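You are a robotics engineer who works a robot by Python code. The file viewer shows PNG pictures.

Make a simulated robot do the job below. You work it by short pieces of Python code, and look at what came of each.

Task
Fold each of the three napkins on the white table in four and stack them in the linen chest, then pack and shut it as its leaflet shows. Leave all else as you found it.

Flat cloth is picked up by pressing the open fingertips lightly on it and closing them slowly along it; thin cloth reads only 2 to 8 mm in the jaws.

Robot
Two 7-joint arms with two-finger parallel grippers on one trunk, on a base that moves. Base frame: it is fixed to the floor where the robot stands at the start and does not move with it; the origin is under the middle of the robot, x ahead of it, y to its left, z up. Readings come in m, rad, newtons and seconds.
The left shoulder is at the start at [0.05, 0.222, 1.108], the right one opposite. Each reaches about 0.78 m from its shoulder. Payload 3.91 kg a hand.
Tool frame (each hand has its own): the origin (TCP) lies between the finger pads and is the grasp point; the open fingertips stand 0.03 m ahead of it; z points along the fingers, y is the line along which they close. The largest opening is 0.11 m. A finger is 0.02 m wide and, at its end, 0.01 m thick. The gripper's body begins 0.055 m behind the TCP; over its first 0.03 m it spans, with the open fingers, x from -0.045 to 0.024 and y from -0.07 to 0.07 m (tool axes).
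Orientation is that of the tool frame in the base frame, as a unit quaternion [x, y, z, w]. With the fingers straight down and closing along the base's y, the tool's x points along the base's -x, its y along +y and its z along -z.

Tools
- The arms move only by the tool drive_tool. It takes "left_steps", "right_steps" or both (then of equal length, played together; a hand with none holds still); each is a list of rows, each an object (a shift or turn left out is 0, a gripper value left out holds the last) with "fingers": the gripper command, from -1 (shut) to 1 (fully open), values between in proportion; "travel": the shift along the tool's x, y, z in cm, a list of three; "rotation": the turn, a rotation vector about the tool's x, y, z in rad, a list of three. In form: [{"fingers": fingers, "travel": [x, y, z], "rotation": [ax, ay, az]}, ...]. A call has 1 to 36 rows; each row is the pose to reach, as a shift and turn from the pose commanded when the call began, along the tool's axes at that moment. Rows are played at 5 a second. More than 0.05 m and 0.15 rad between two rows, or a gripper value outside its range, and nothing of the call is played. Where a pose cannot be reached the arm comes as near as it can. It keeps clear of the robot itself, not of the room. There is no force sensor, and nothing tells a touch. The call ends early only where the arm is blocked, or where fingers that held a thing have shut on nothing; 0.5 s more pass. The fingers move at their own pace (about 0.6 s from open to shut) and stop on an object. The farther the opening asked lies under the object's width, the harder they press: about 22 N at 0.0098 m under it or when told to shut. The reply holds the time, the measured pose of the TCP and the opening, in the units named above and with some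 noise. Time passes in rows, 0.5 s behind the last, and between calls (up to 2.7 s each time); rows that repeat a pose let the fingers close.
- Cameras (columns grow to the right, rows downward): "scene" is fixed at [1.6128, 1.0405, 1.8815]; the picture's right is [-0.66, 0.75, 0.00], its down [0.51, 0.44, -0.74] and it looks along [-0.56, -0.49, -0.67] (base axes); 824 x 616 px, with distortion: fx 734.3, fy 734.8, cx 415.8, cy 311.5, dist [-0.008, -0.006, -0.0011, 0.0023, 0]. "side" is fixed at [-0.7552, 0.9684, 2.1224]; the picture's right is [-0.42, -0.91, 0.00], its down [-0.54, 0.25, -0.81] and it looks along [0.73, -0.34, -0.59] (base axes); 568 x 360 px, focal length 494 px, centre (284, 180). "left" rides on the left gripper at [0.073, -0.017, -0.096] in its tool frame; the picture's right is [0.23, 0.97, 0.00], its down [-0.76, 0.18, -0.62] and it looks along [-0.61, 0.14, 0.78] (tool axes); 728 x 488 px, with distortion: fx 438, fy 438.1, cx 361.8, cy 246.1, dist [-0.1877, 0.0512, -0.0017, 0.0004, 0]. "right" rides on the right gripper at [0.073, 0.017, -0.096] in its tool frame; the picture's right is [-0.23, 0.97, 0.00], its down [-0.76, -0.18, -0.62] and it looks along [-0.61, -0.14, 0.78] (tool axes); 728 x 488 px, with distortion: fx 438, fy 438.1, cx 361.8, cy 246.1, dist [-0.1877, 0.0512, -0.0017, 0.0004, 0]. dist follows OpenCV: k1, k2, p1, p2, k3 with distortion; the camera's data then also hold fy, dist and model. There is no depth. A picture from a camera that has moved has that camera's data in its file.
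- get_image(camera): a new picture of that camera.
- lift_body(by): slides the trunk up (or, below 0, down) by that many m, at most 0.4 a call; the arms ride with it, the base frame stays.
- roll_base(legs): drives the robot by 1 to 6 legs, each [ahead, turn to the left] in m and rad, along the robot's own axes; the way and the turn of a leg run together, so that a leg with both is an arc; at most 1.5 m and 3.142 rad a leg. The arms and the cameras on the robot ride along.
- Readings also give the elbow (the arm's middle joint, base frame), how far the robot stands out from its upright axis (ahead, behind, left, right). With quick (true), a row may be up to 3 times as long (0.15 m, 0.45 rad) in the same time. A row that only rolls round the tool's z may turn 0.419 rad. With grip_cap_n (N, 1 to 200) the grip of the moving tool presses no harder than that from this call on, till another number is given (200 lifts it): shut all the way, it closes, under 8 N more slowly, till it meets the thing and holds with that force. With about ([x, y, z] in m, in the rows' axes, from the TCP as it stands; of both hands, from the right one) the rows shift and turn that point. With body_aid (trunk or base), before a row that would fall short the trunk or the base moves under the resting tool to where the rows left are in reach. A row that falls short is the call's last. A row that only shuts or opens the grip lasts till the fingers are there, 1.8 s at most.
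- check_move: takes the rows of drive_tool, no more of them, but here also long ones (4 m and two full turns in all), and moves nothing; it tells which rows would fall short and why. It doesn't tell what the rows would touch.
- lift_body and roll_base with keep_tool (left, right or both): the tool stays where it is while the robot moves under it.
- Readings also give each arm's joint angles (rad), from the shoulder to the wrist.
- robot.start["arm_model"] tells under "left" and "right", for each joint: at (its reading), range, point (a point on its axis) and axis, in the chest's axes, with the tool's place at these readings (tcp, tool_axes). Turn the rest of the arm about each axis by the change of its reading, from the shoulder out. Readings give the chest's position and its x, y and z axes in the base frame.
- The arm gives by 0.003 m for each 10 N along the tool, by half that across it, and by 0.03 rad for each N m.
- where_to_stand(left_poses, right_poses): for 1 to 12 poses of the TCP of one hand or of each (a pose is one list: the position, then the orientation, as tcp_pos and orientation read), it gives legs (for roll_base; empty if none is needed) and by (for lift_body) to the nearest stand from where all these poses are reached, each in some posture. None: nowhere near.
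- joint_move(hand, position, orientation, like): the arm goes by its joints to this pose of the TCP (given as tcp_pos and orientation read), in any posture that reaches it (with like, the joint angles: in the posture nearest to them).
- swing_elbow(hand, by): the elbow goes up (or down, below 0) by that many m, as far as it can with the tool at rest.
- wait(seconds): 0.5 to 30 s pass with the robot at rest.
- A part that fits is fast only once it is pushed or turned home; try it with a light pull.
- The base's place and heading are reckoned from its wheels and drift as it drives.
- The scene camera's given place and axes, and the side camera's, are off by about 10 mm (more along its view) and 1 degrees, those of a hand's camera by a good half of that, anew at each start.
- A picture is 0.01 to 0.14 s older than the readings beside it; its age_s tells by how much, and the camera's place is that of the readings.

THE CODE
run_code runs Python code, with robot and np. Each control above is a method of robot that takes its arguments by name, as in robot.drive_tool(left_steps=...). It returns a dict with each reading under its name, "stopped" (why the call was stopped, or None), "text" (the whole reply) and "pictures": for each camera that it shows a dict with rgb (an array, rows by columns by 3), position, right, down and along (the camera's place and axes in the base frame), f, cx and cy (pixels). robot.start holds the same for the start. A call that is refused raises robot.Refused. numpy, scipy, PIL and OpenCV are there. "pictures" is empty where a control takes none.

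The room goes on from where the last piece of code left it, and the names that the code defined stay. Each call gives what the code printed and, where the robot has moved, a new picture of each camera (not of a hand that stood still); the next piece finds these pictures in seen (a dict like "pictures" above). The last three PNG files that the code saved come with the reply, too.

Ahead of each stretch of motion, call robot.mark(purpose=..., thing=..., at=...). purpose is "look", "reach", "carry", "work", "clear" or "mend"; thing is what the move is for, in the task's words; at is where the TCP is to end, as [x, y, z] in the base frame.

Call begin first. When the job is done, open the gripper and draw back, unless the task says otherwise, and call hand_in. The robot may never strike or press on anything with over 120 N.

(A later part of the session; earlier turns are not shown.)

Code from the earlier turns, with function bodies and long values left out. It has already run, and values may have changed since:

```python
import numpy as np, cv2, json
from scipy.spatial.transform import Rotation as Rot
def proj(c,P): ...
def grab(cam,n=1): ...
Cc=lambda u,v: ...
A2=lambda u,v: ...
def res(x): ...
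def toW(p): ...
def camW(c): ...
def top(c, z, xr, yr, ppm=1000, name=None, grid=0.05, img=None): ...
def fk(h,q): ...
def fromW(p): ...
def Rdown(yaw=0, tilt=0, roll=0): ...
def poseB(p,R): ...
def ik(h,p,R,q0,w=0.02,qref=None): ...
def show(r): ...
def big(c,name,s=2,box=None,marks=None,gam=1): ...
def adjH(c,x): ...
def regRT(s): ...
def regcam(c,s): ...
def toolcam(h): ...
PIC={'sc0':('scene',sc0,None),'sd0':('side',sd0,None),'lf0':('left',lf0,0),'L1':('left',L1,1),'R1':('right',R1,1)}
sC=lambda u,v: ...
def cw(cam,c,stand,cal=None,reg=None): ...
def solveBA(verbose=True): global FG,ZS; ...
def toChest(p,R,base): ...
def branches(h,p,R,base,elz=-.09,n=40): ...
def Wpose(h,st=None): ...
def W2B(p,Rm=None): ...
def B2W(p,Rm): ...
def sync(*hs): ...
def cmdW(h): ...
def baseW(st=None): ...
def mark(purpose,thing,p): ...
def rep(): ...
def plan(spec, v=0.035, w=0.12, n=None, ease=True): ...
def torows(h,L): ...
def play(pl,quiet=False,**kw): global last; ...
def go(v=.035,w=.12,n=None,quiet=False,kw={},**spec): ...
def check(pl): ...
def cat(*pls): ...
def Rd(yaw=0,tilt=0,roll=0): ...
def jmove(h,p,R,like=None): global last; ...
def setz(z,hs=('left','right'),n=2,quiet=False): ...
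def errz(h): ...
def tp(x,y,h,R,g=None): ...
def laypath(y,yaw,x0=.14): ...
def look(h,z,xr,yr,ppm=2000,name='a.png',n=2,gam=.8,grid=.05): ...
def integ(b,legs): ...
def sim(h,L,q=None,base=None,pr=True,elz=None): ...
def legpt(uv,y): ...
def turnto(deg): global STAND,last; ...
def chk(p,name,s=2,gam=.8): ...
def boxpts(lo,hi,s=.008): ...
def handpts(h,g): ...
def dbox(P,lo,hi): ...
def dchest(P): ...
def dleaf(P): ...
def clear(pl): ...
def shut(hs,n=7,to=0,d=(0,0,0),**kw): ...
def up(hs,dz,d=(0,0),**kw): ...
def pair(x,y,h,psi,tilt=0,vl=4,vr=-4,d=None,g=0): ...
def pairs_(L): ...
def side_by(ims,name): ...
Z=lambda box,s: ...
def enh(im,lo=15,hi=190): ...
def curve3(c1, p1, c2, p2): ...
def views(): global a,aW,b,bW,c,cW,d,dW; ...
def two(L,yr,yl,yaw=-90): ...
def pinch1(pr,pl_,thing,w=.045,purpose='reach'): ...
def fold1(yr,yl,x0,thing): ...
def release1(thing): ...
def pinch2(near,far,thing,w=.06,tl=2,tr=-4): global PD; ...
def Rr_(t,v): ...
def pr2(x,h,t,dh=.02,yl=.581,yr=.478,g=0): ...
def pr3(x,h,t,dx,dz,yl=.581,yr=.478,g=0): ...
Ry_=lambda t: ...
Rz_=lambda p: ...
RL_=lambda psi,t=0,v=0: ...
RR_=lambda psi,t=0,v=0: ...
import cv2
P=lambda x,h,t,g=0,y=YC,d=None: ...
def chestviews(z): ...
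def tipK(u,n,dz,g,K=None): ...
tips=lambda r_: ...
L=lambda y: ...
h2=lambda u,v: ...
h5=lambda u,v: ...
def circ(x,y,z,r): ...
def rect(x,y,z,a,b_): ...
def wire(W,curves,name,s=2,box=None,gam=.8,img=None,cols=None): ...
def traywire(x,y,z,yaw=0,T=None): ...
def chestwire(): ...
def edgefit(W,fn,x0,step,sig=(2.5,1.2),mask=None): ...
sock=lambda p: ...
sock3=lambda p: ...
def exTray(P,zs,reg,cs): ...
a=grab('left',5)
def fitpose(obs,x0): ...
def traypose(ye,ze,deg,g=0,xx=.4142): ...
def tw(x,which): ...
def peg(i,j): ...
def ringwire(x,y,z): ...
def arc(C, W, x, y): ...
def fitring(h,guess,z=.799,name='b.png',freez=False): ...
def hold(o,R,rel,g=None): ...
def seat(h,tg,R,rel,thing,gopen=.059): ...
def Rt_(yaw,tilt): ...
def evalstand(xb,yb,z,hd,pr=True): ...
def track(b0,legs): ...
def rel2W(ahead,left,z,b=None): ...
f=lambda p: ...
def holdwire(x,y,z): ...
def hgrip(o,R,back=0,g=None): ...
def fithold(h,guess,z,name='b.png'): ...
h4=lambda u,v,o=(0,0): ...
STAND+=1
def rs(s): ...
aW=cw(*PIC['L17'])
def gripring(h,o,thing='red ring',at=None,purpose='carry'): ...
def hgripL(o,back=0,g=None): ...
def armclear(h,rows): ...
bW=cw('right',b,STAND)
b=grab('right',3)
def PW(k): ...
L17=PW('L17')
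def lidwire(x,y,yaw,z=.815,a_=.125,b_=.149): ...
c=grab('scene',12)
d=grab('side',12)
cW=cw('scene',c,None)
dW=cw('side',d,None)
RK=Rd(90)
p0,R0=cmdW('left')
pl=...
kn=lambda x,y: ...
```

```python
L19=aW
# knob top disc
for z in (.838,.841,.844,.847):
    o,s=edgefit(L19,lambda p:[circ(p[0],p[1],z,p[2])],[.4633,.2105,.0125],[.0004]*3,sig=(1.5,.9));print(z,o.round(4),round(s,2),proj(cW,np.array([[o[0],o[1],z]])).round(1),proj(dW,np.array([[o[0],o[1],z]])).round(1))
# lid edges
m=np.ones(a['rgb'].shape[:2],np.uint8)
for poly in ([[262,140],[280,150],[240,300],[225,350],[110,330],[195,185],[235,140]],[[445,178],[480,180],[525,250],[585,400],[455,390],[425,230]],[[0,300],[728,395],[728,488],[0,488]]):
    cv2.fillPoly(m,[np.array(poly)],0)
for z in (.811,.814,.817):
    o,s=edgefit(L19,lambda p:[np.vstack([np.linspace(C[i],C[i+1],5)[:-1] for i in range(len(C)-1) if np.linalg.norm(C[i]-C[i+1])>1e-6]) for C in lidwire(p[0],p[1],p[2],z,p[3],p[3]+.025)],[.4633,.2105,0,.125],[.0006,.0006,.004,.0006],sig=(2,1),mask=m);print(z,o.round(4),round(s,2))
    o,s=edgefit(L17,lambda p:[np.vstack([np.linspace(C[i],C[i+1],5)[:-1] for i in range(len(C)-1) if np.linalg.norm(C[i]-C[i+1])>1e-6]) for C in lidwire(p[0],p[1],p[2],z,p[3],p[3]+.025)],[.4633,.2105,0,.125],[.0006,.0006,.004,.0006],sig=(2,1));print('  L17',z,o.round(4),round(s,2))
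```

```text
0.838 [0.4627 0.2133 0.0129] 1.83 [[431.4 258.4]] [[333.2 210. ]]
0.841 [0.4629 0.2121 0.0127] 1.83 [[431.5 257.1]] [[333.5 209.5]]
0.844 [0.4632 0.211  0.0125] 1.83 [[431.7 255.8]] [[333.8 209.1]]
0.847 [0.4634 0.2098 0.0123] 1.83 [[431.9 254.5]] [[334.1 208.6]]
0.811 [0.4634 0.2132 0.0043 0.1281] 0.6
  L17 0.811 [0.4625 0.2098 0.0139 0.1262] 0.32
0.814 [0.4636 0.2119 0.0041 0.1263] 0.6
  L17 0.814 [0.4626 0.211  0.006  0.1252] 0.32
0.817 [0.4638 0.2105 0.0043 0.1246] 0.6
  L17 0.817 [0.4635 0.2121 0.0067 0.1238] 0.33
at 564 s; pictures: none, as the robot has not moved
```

```python
KN=np.array([.4634,.2107])
RK=Rd(90.25)
pl=plan({'left':[tp(KN[0],KN[1],.06,RK,.052),tp(KN[0],KN[1],.0225,RK,.048)]},v=[.02,.012]);play(pl)
a=grab('left',3);aW=cw('left',a,STAND);PIC['L20']=('left',a,STAND)
wire(aW,lidwire(.4637,.2107,.0043,.8165,.125,.15)+[circ(*KN,.845,.0125),circ(*KN,.84,.0155)],'a.png',2,gam=.8)
o,s=edgefit(aW,lambda p:[circ(p[0],p[1],p[2],.0124)],[*KN,.845],[.0004]*3,sig=(1.5,.9));print(o.round(4),s)
o,s=edgefit(aW,lambda p:[circ(p[0],p[1],.845,.0124)],[*KN],[.0004]*2,sig=(1.5,.9));print(o.round(4),s)
```

```text
left p [0.4634 0.2105 0.8525] err mm [ 0.  -0.2  0. ] rot [ 0.     0.    -0.004] open 0.0481 q [ 1.11  0.88 -1.47  1.27  1.36 -1.24 -1.13] el [0.72 0.11 1.14]
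right p [0.4141 0.7745 1.05  ] err mm [ 0.1 -0.5  0. ] rot [ 0.003 -0.004  0.004] open 0.0204 q [ 1.51  0.55 -1.42  1.18 -1.66  1.67  2.15] el [0.66 0.92 1.22]
base [0.9654 0.5454 1.2278 3.1091] stopped None {"left joints allow a turn about the tool's z of": [1.745, -4.189]}
[0.464  0.2085 0.8487] 1.1632936466859696
[0.4638 0.211 ] 1.050420237594781
at 566 s; pictures: scene, left, side, a.png
```

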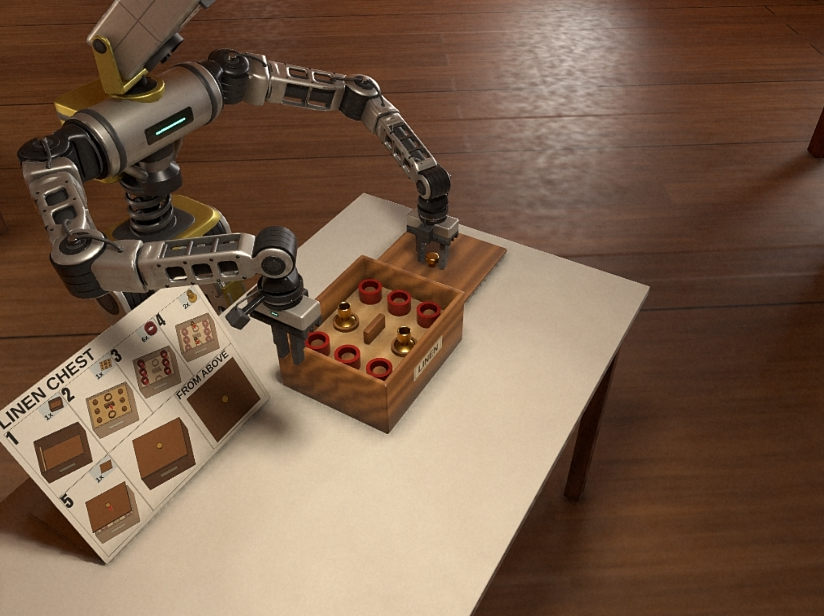

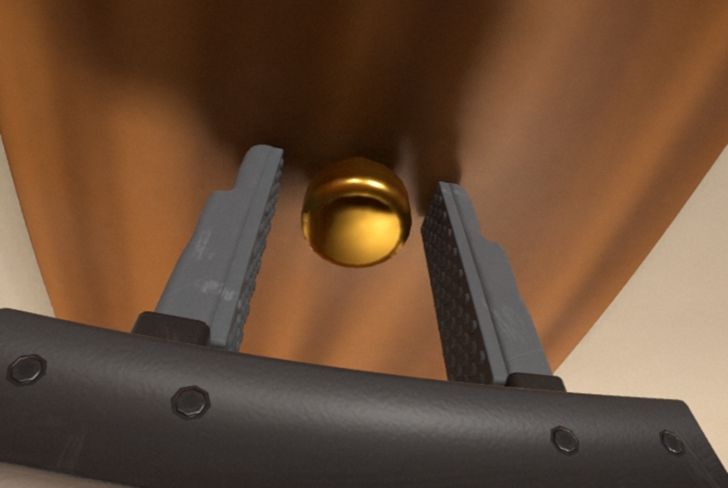

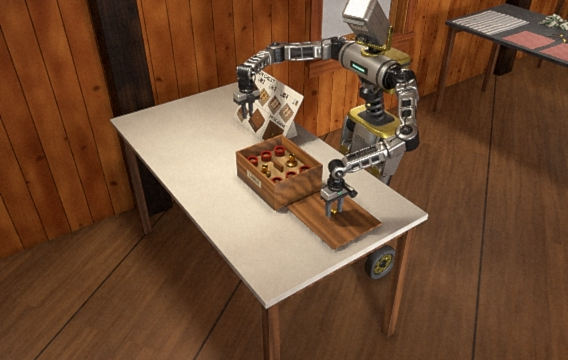

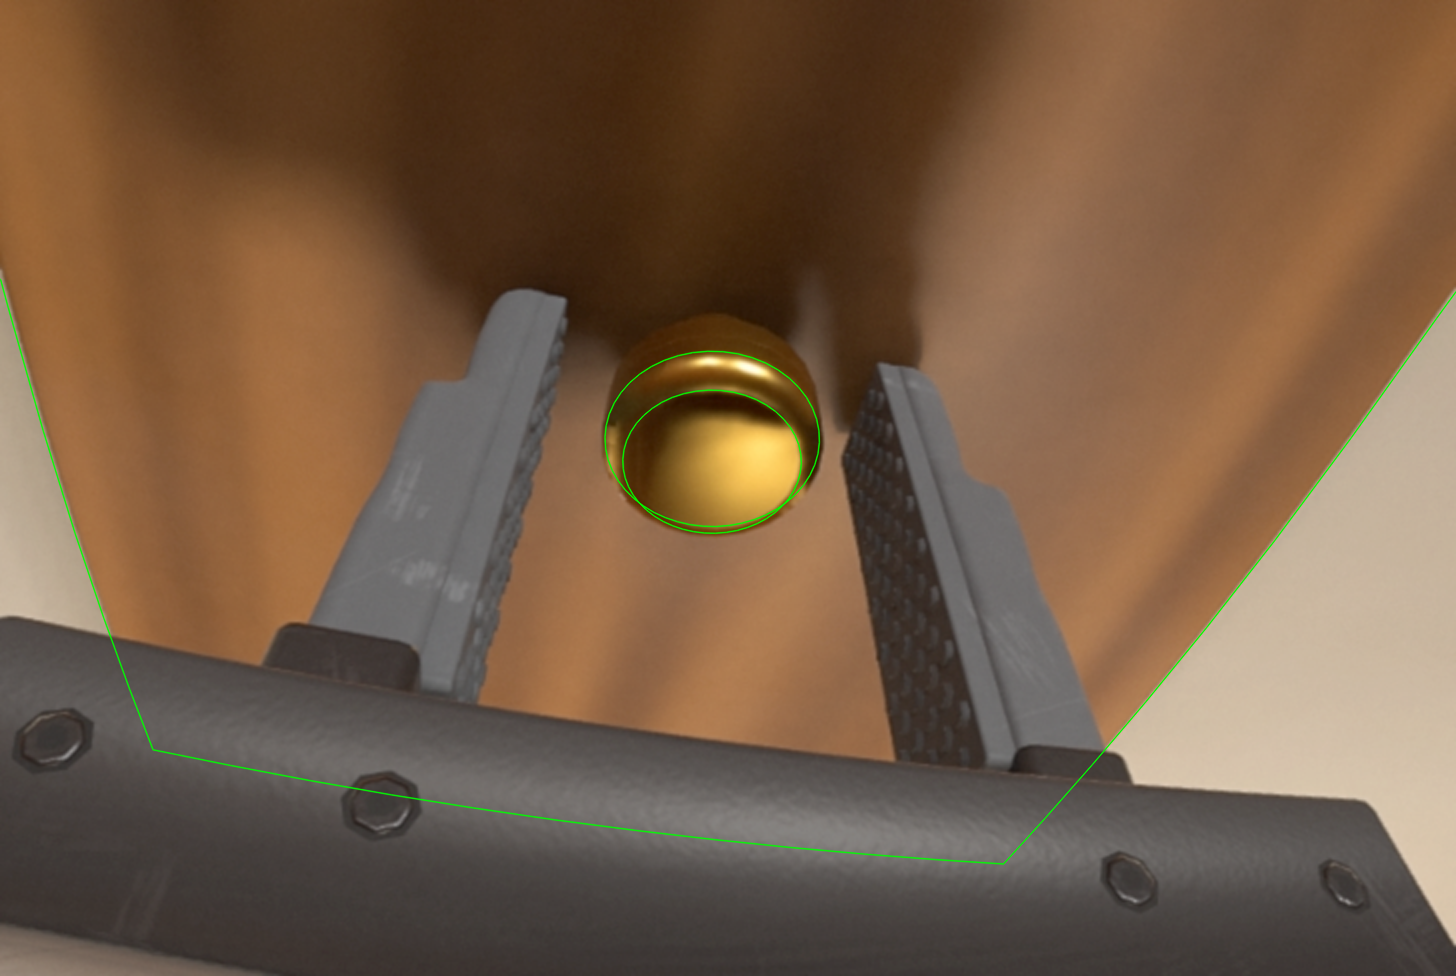

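```python
p0,R0=cmdW('left')
play({'left':[(p0,R0,.034),(p0,R0,.026),(p0,R0,.012)]})
p,R=Wpose('left');LID0=np.array([.4637,.2107,.8165]);relL=R.T@(LID0-p);RrelL=R.T@Rot.from_euler('z',.0043).as_matrix();print(relL)
def lidw(o,T,a_=.125,b_=.15,th=.008):
    return [rect(0,0,0,a_,b_)@T.T+o,rect(0,0,-th,a_,b_)@T.T+o]
mark('carry','lid',[.414,.531,.977])
pl=plan({'left':[(p0+[0,0,.01],R0),(p0+[0,-.002,.08],R0),(p0+[0,0,.155],R0)]},v=[.005,.016,.02]);play(pl)
views();p,R=Wpose('left');oL=p+R@relL;TL=R@RrelL
wire(aW,lidw(oL,TL)[:1],'a.png',2,gam=.8);wire(cW,lidw(oL,TL),'b.png',6,(330,140,540,340),gam=.8);wire(dW,lidw(oL,TL),'c.png',8,(230,130,400,260),gam=.8)
```

```text
left p [0.4634 0.2105 0.8524] err mm [ 0.  -0.2 -0.1] rot [ 0.     0.    -0.004] open 0.0314 q [ 1.11  0.88 -1.47  1.27  1.36 -1.24 -1.13] el [0.72 0.11 1.14]
right p [0.4141 0.7745 1.05  ] err mm [ 0.1 -0.5  0. ] rot [ 0.003 -0.004  0.004] open 0.0204 q [ 1.51  0.55 -1.42  1.18 -1.66  1.67  2.15] el [0.66 0.92 1.22]
base [0.9654 0.5453 1.2278 3.1091] stopped None {"left joints allow a turn about the tool's z of": [1.745, -4.189]}
[-0.0002 -0.0003  0.0359]
left p [0.4634 0.2106 1.0071] err mm [-0.  -0.1 -0.4] rot [ 0.     0.    -0.004] open 0.0314 q [ 1.38  1.   -1.38  1.48  1.46 -1.58 -1.07] el [0.73 0.09 1.2 ]
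right p [0.4138 0.7741 1.0498] err mm [-0.2 -0.9 -0.2] rot [ 0.003 -0.004  0.004] open 0.0204 q [ 1.51  0.55 -1.42  1.18 -1.66  1.67  2.15] el [0.66 0.92 1.22]
base [0.9649 0.545  1.2268 3.1091] stopped None {"left joints allow a turn about the tool's z of": [1.92, -4.014]}
at 570 s; pictures: scene, left, side, a.png, b.png, c.png
```

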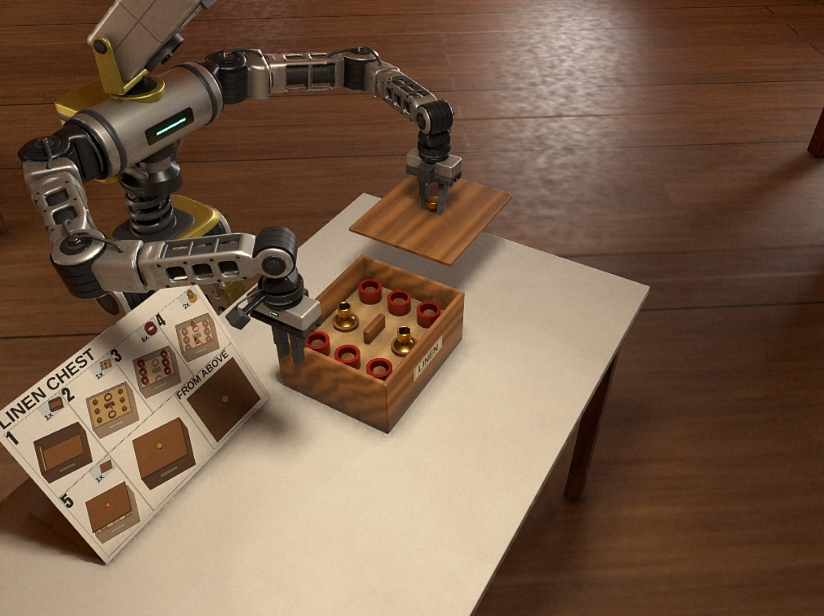

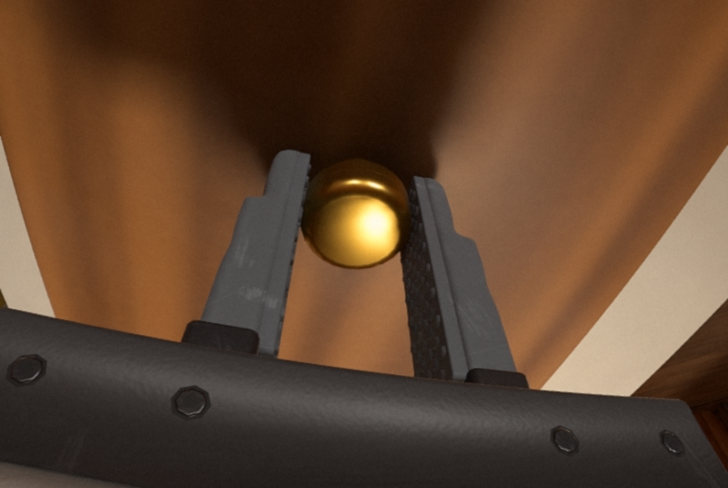

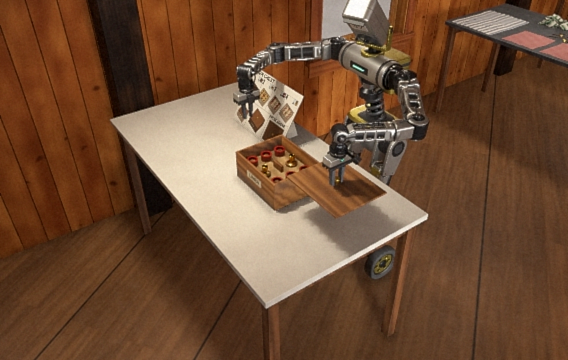

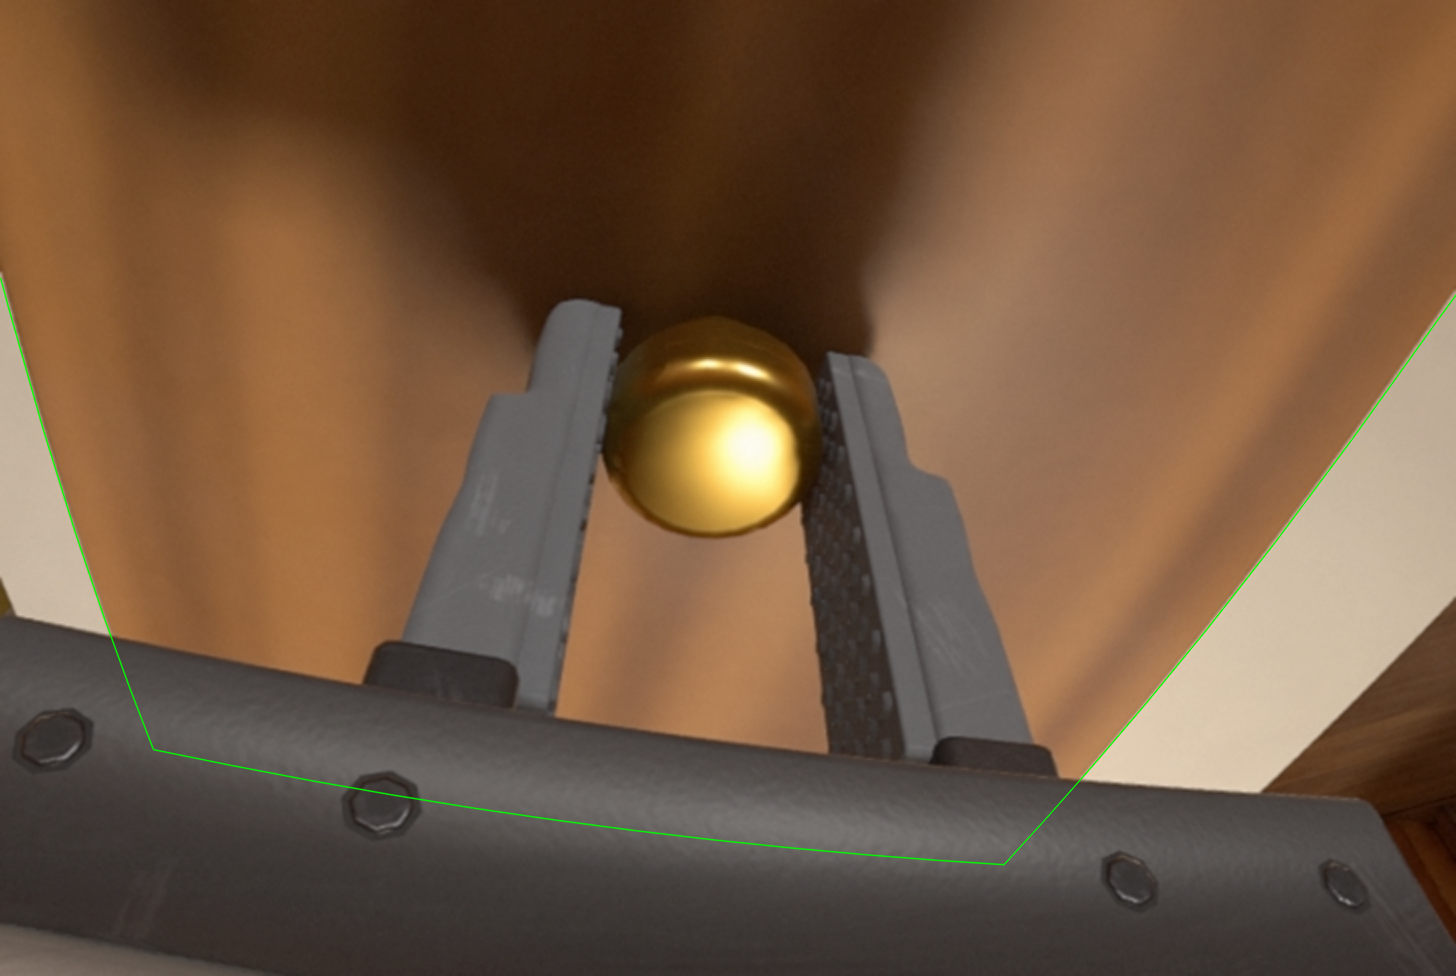

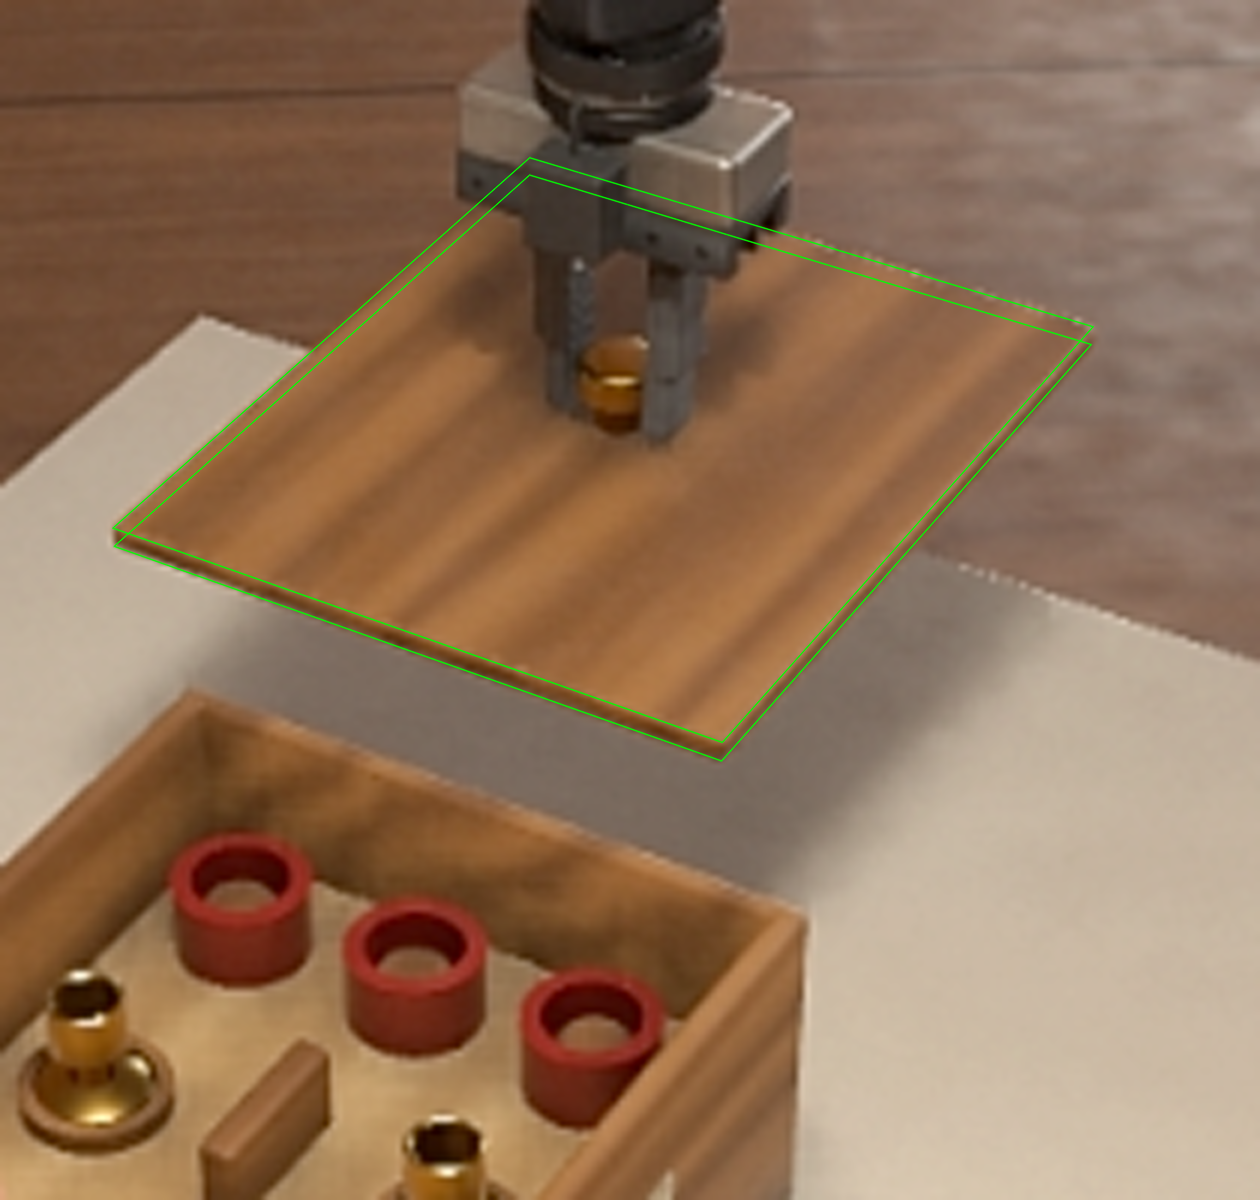

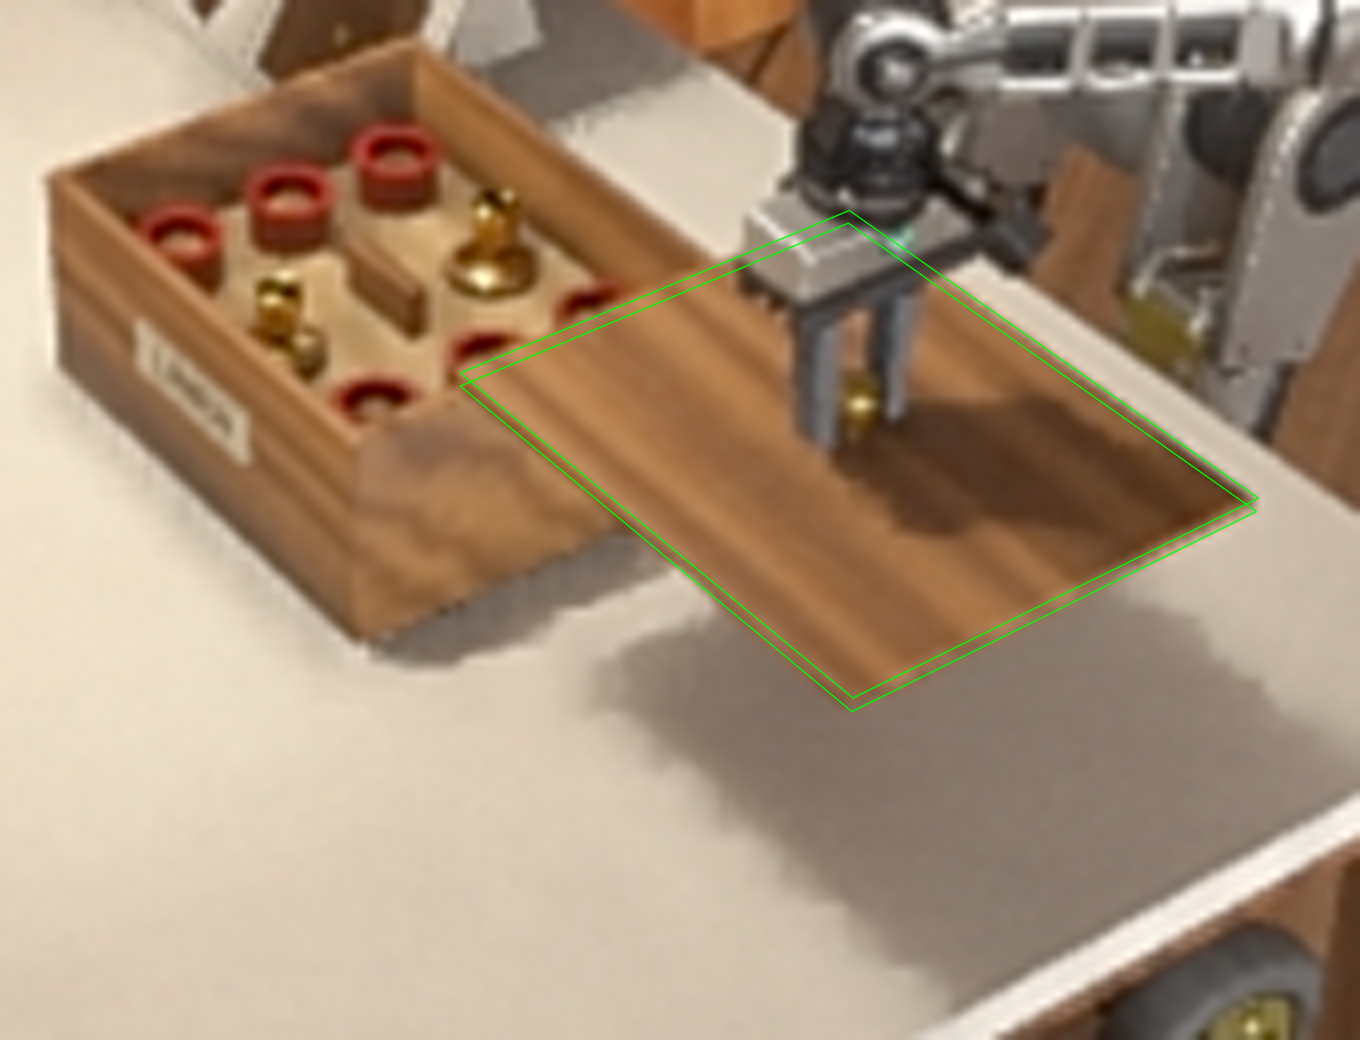

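```python
LT=np.array([.4145,.5318,.9410])
RLid=Rot.from_euler('z',.005-.0043).as_matrix()@RK
pl=plan({'left':[hold([.452,.285,.979],RLid,relL),hold([.423,.475,.979],RLid,relL),hold([LT[0],LT[1]-.002,.972],RLid,relL),hold([LT[0],LT[1],.962],RLid,relL)]},v=[.022,.028,.018,.006])
check(pl);clear(pl);print([np.round(r[0],3).tolist() for r in pl['left']])
play(pl)
views();p,R=Wpose('left');oL=p+R@relL;TL=R@RrelL;print(oL)
def chw(x,y,yaw,a_=.125,b_=.15,w=.008,zr=.9325):
    T=Rot.from_euler('z',yaw).as_matrix()
    return [rect(0,0,zr,a_,b_)@T.T+[x,y,0],rect(0,0,.799,a_,b_)@T.T+[x,y,0],rect(0,0,zr,a_-w,b_-w)@T.T+[x,y,0]]
G_=(0,255,0);B_=(0,200,255)
wire(bW,lidw(oL,TL)+chw(*LT[:2],.005)[:2],'a.png',3,(180,90,640,400),gam=.8,cols=[G_,G_,B_,B_]);big(b,'b.png',3,(180,90,640,400),gam=.8);wire(cW,lidw(oL,TL)+chw(*LT[:2],.005)[:2],'c.png',6,(265,225,485,445),gam=.8,cols=[G_,G_,B_,B_])
```

```text
17 every row is in reach
{'hh': (0.1484, 16), 'ch': (0.0519, 7), 'leaf': (0.1717, 16), 'zmin': (0.9679, 16)}
[[0.462, 0.22, 1.009], [0.459, 0.24, 1.012], [0.456, 0.26, 1.014], [0.452, 0.282, 1.015], [0.448, 0.306, 1.015], [0.444, 0.332, 1.015], [0.44, 0.36, 1.015], [0.436, 0.389, 1.015], [0.432, 0.417, 1.015], [0.428, 0.443, 1.015], [0.424, 0.466, 1.015], [0.421, 0.487, 1.015], [0.417, 0.508, 1.013], [0.415, 0.525, 1.01], [0.414, 0.53, 1.007], [0.414, 0.531, 1.001], [0.414, 0.532, 0.998]]
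left p [0.4141 0.5321 0.9973] err mm [-0.2  0.5 -0.6] rot [ 0.     0.002 -0.005] open 0.0314 q [ 1.43  0.1  -1.44  0.97  1.39 -1.58 -0.69] el [0.61 0.32 1.19]
right p [0.4137 0.7745 1.0497] err mm [-0.3 -0.5 -0.3] rot [ 0.003 -0.004  0.004] open 0.0204 q [ 1.51  0.55 -1.42  1.18 -1.66  1.67  2.15] el [0.66 0.92 1.22]
base [0.9648 0.5453 1.227  3.1091] stopped None {"left joints allow a turn about the tool's z of": [2.269, -3.665]}
[0.4143 0.5323 0.9614]
at 574 s; pictures: scene, left, side, a.png, b.png, c.png
```

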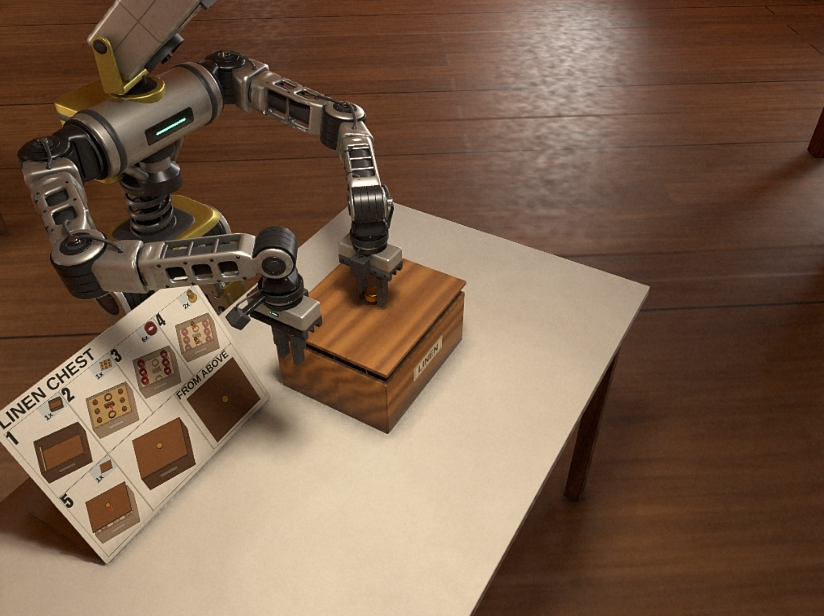

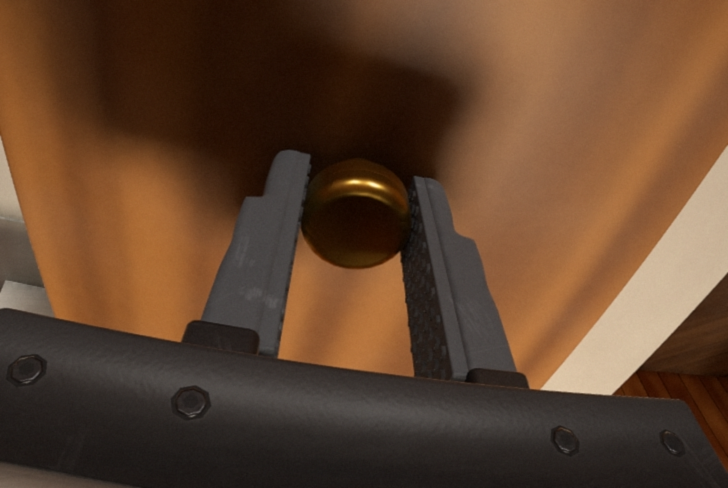

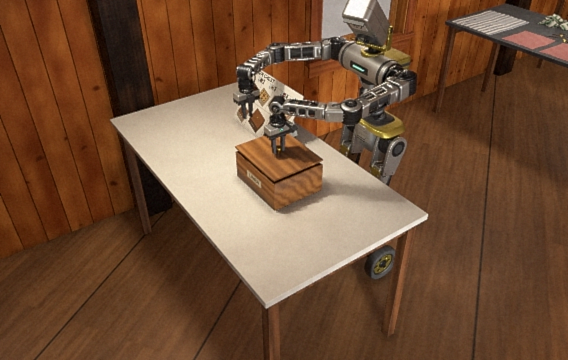

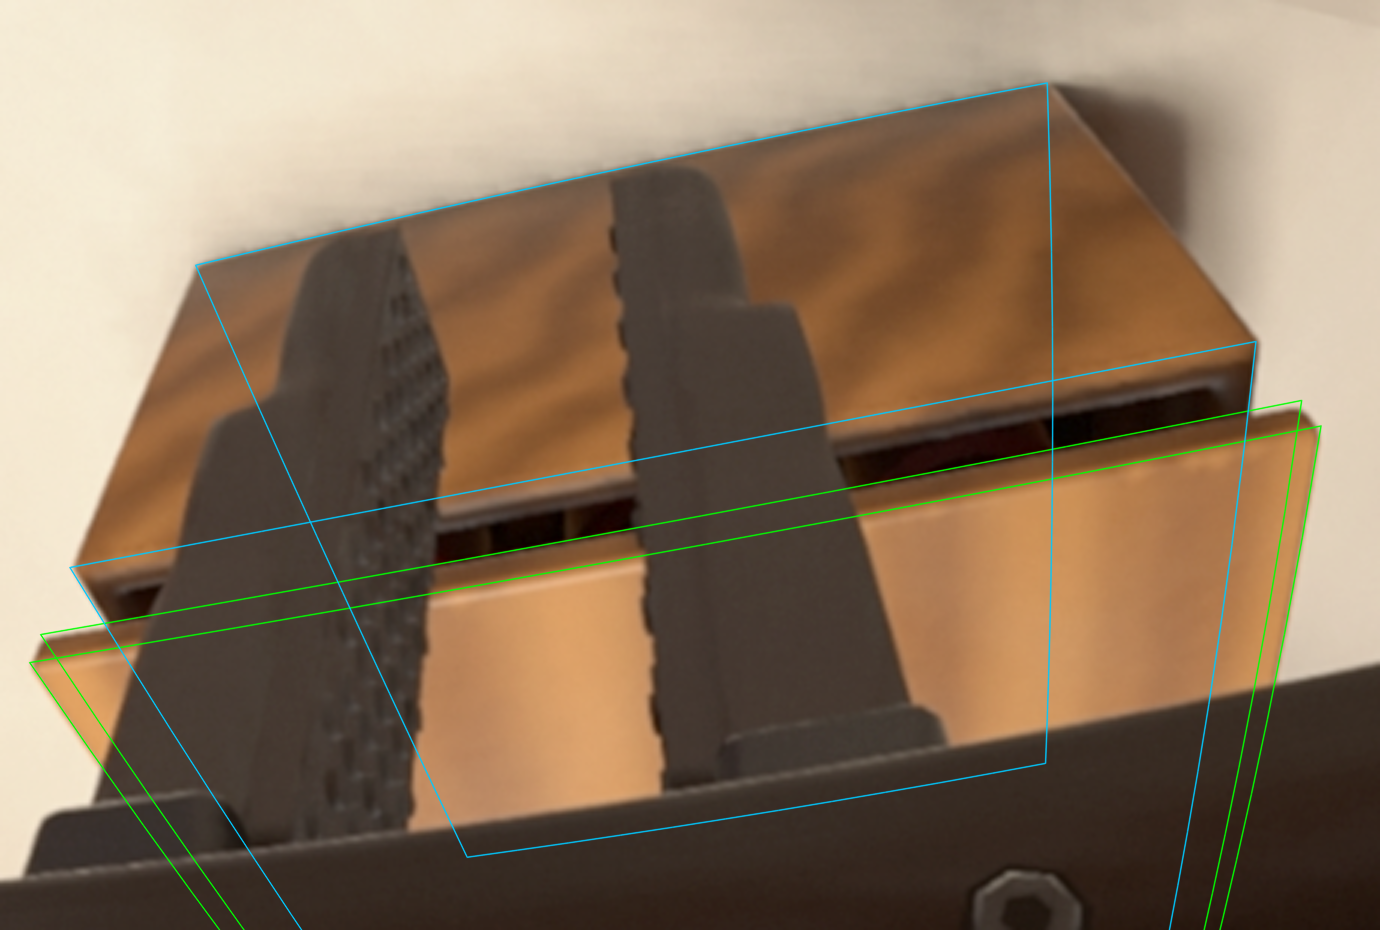

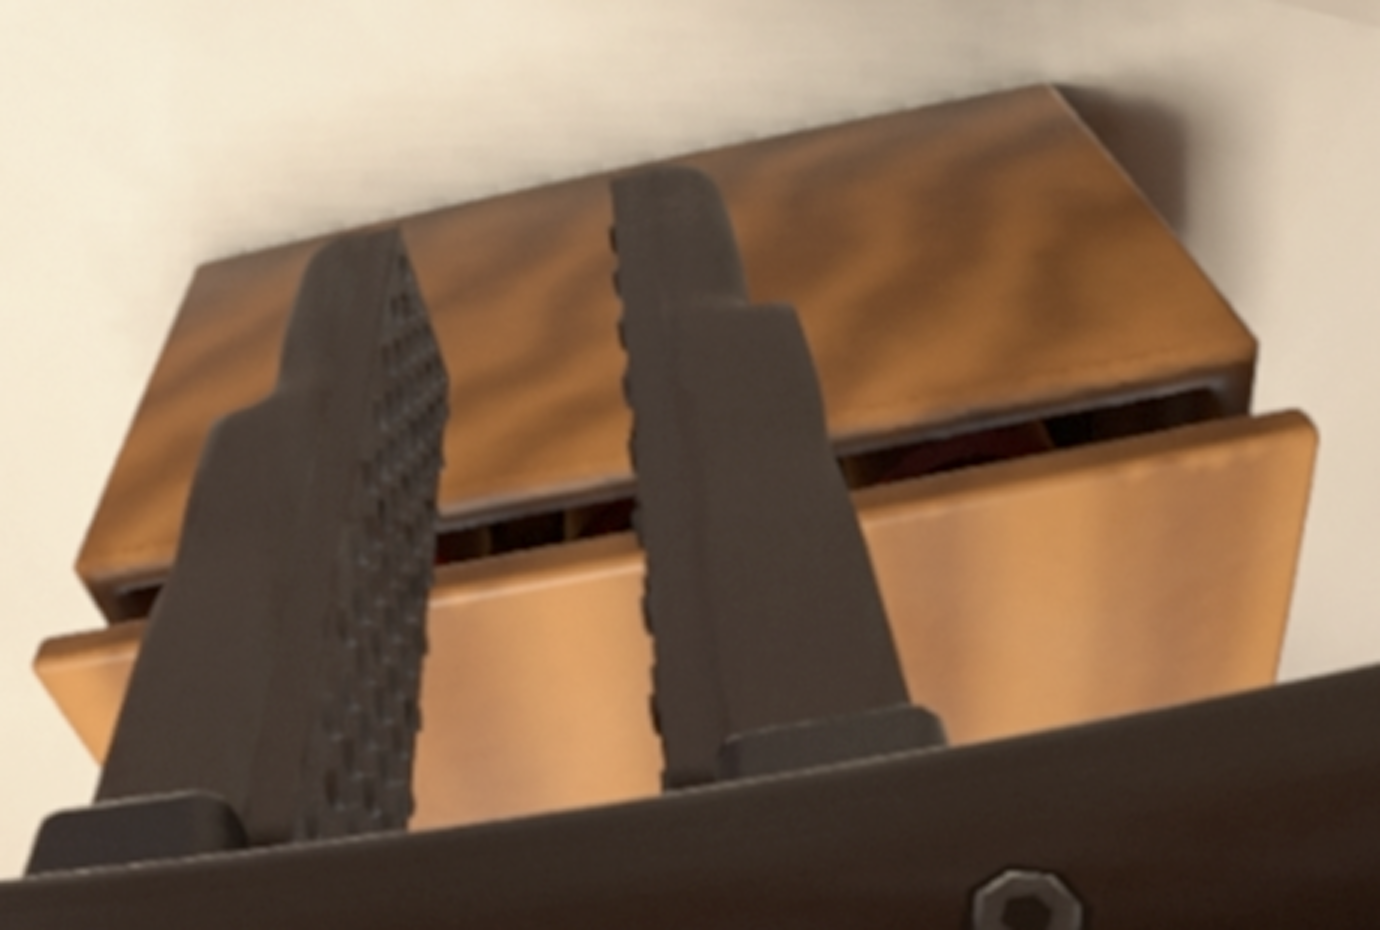

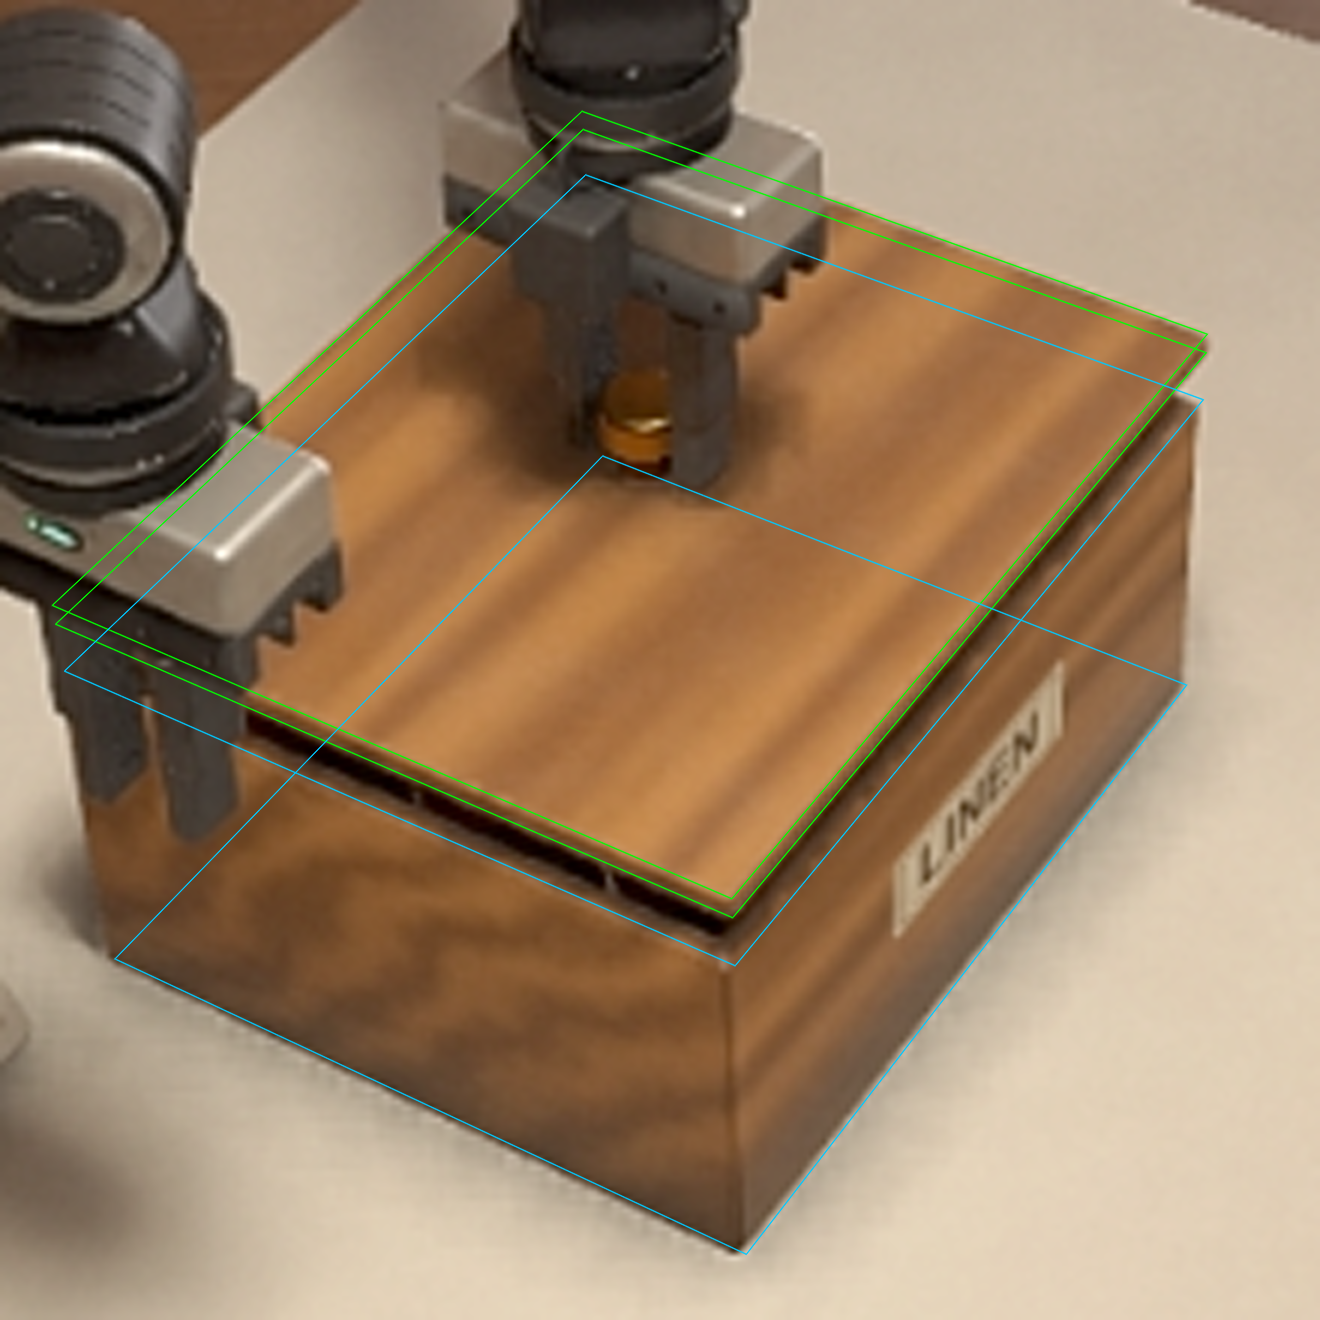

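```python
b=grab('right',8);c=grab('scene',16);d=grab('side',16);bW=cw('right',b,STAND);cW=cw('scene',c,None);dW=cw('side',d,None)
from scipy.optimize import least_squares
from scipy.ndimage import map_coordinates,gaussian_filter
def edgepts(W,P,Q,t0,t1,n=14,rng=2.5,sig=.7):
    # sub-pixel edge points near the projected segment P-Q
    im=gaussian_filter(W['rgb'].astype(float),(sig,sig,0));out=[];offs=[]
    for t in np.linspace(t0,t1,n):
        u=proj(W,np.array([P+(Q-P)*t,P+(Q-P)*(t+.01)]));T=u[1]-u[0];T/=np.linalg.norm(T);N=np.array([-T[1],T[0]])
        s=np.arange(-rng-1,rng+1.01,.1);pr=0
        for k in(-1.5,-.5,.5,1.5):
            q=u[0]+s[:,None]*N+k*T;pr=pr+np.stack([map_coordinates(im[...,j],[q[:,1],q[:,0]],order=3,prefilter=False) for j in range(3)],1)
        g=np.linalg.norm(np.gradient(pr,axis=0),axis=1);i=10+np.argmax(g[10:-10]);out.append(u[0]+s[i]*N);offs.append(s[i])
    return np.array(out),np.array(offs)
def cor(o,T,sx,sy,dz,a_=.125,b_=.15): return np.array(o)+T@np.array([sx*a_,sy*b_,dz])
Tc=Rot.from_euler('z',.005).as_matrix();oc=np.array([LT[0],LT[1],.9325]);H=-.1335
E=[]  # (cam name,W,obj,(corner a),(corner b),t0,t1)
E+=[('R',bW,'c',(-1,1,H),(-1,1,0),.1,.9),('R',bW,'c',(1,1,H),(1,1,0),.55,.93),('R',bW,'c',(-1,1,H),(1,1,H),.02,.12),('R',bW,'c',(-1,1,H),(1,1,H),.68,.95)]
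E+=[('R',bW,'l',(-1,1,0),(-1,-1,0),.015,.08),('R',bW,'l',(1,1,0),(1,-1,0),.03,.25),('R',bW,'l',(-1,1,-.008),(1,1,-.008),.4,.52),('R',bW,'l',(-1,1,-.008),(1,1,-.008),.72,.93),('R',bW,'l',(-1,1,-.008),(1,1,-.008),.015,.04)]
E+=[('S',cW,'c',(-1,-1,H),(-1,-1,0),.1,.9),('S',cW,'c',(-1,1,H),(-1,1,0),.1,.9),('S',cW,'c',(1,1,H),(1,1,0),.05,.45),('S',cW,'c',(-1,1,H),(1,1,H),.05,.9),('S',cW,'c',(-1,1,H),(-1,-1,H),.05,.95)]
E+=[('S',cW,'l',(-1,-1,0),(1,-1,0),.03,.55),('S',cW,'l',(1,-1,0),(1,1,0),.33,.6),('S',cW,'l',(-1,1,-.008),(1,1,-.008),.05,.65),('S',cW,'l',(-1,1,-.008),(-1,-1,-.008),.05,.85)]
E+=[('D',dW,'c',(-1,1,H),(-1,1,0),.1,.8),('D',dW,'c',(1,-1,H),(1,-1,0),.1,.8),('D',dW,'c',(-1,1,H),(-1,-1,H),.05,.95),('D',dW,'c',(-1,-1,H),(1,-1,H),.05,.95)]
E+=[('D',dW,'l',(-1,1,0),(1,1,0),.05,.5),('D',dW,'l',(1,-1,0),(1,1,0),.05,.6),('D',dW,'l',(-1,1,-.008),(-1,-1,-.008),.05,.95),('D',dW,'l',(-1,-1,-.008),(1,-1,-.008),.05,.95)]
OB=[]
for nm,W,ob,A,B,t0,t1 in E:
    o,T=(oc,Tc) if ob=='c' else (oL,TL);P,Q=cor(o,T,*A),cor(o,T,*B)
    pts,of=edgepts(W,P,Q,t0,t1,rng=3.5 if nm=='R' else 2)
    # shift in mm along x,y,z that explains the offset
    M=P+(Q-P)*(t0+t1)/2;u=proj(W,np.array([M,M+(Q-P)*.01]));T_=u[1]-u[0];T_/=np.linalg.norm(T_);N=np.array([-T_[1],T_[0]])
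    J=[(proj(W,np.array([M+e*.001]))[0]-u[0])@N for e in np.eye(3)]
    print(nm,ob,A,B,'off px %.2f sd %.2f'%(np.median(of),of.std()),'px/mm',np.round(J,2));OB.append((nm,ob,A,B,np.median(of),np.array(J),M))
```

```text
R c (-1, 1, -0.1335) (-1, 1, 0) off px -0.70 sd 0.09 px/mm [-0.98  0.88  0.  ]
R c (1, 1, -0.1335) (1, 1, 0) off px -0.85 sd 0.36 px/mm [-1.31 -0.88 -0.  ]
R c (-1, 1, -0.1335) (1, 1, -0.1335) off px -0.20 sd 0.06 px/mm [ 0.01 -1.03  0.48]
R c (-1, 1, -0.1335) (1, 1, -0.1335) off px -0.30 sd 0.08 px/mm [ 0.01 -1.1   0.51]
R l (-1, 1, 0) (-1, -1, 0) off px 0.70 sd 0.05 px/mm [-1.27 -0.01  1.03]
R l (1, 1, 0) (1, -1, 0) off px -0.35 sd 1.26 px/mm [-1.48 -0.   -0.89]
R l (-1, 1, -0.008) (1, 1, -0.008) off px 0.65 sd 1.24 px/mm [ 0.01 -1.36  1.16]
R l (-1, 1, -0.008) (1, 1, -0.008) off px 0.90 sd 0.09 px/mm [ 0.01 -1.39  1.19]
R l (-1, 1, -0.008) (1, 1, -0.008) off px 1.50 sd 0.05 px/mm [ 0.01 -1.25  1.06]
S c (-1, -1, -0.1335) (-1, -1, 0) off px -0.80 sd 0.09 px/mm [-0.43 -0.21 -0.  ]
S c (-1, 1, -0.1335) (-1, 1, 0) off px -0.50 sd 0.67 px/mm [-0.45 -0.3  -0.  ]
S c (1, 1, -0.1335) (1, 1, 0) off px -1.45 sd 0.35 px/mm [-0.36 -0.36 -0.  ]
S c (-1, 1, -0.1335) (1, 1, -0.1335) off px -0.80 sd 0.10 px/mm [ 0.   -0.43  0.29]
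S c (-1, 1, -0.1335) (-1, -1, -0.1335) off px -0.50 sd 0.14 px/mm [-0.45 -0.   -0.2 ]
S l (-1, -1, 0) (1, -1, 0) off px -0.20 sd 0.09 px/mm [ 0.   -0.33  0.37]
S l (1, -1, 0) (1, 1, 0) off px 0.40 sd 0.06 px/mm [0.39 0.   0.31]
S l (-1, 1, -0.008) (1, 1, -0.008) off px 1.90 sd 0.87 px/mm [ 0.   -0.44  0.35]
S l (-1, 1, -0.008) (-1, -1, -0.008) off px -0.45 sd 0.41 px/mm [-0.48 -0.   -0.25]
D c (-1, 1, -0.1335) (-1, 1, 0) off px -0.30 sd 0.10 px/mm [ 0.2  -0.11 -0.  ]
D c (1, -1, -0.1335) (1, -1, 0) off px -0.65 sd 0.12 px/mm [ 0.18 -0.15  0.  ]
D c (-1, 1, -0.1335) (-1, -1, -0.1335) off px -0.30 sd 0.06 px/mm [-0.19 -0.   -0.13]
D c (-1, -1, -0.1335) (1, -1, -0.1335) off px -1.20 sd 1.18 px/mm [ 0.   -0.17 -0.17]
D l (-1, 1, 0) (1, 1, 0) off px -0.50 sd 0.05 px/mm [ 0.   -0.13 -0.18]
D l (1, -1, 0) (1, 1, 0) off px -0.15 sd 0.17 px/mm [0.17 0.   0.16]
D l (-1, 1, -0.008) (-1, -1, -0.008) off px -0.20 sd 0.17 px/mm [-0.19 -0.   -0.14]
D l (-1, -1, -0.008) (1, -1, -0.008) off px -0.40 sd 0.89 px/mm [ 0.   -0.16 -0.18]
at 574 s; pictures: none, as the robot has not moved
```

```python
LT=np.array([.4153,.5321,.9405])
RLid=Rot.from_euler('z',-.001).as_matrix()@RLid
mark('carry','lid',LT+[0,0,.036])
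pl=plan({'left':[hold([LT[0],LT[1],.955],RLid,relL),hold([LT[0],LT[1],.9445],RLid,relL)]},v=[.004,.003]);play(pl)
views();p,R=Wpose('left');oL=p+R@relL;TL=R@RrelL;print(oL)
wire(bW,lidw(oL,TL)+chw(.4152,.532,.005)[:2],'a.png',3,(180,90,640,400),gam=.8,cols=[G_,G_,B_,B_]);wire(aW,lidw(oL,TL)[:1],'b.png',1,gam=.8);wire(cW,lidw(oL,TL),'c.png',6,(265,225,485,445),gam=.8,cols=[G_,G_,B_,B_])
```

```text
left p [0.4153 0.5325 0.98  ] err mm [ 0.3  0.6 -0.4] rot [ 0.     0.    -0.004] open 0.0314 q [ 1.4   0.1  -1.45  0.96  1.37 -1.56 -0.69] el [0.61 0.32 1.18]
right p [0.4137 0.7745 1.0497] err mm [-0.3 -0.5 -0.3] rot [ 0.003 -0.004  0.004] open 0.0204 q [ 1.51  0.55 -1.42  1.18 -1.66  1.67  2.15] el [0.66 0.92 1.22]
base [0.9649 0.5453 1.227  3.1091] stopped None {"left joints allow a turn about the tool's z of": [2.269, -3.665]}
[0.4156 0.5327 0.9441]
at 576 s; pictures: scene, left, side, a.png, b.png, c.png
```

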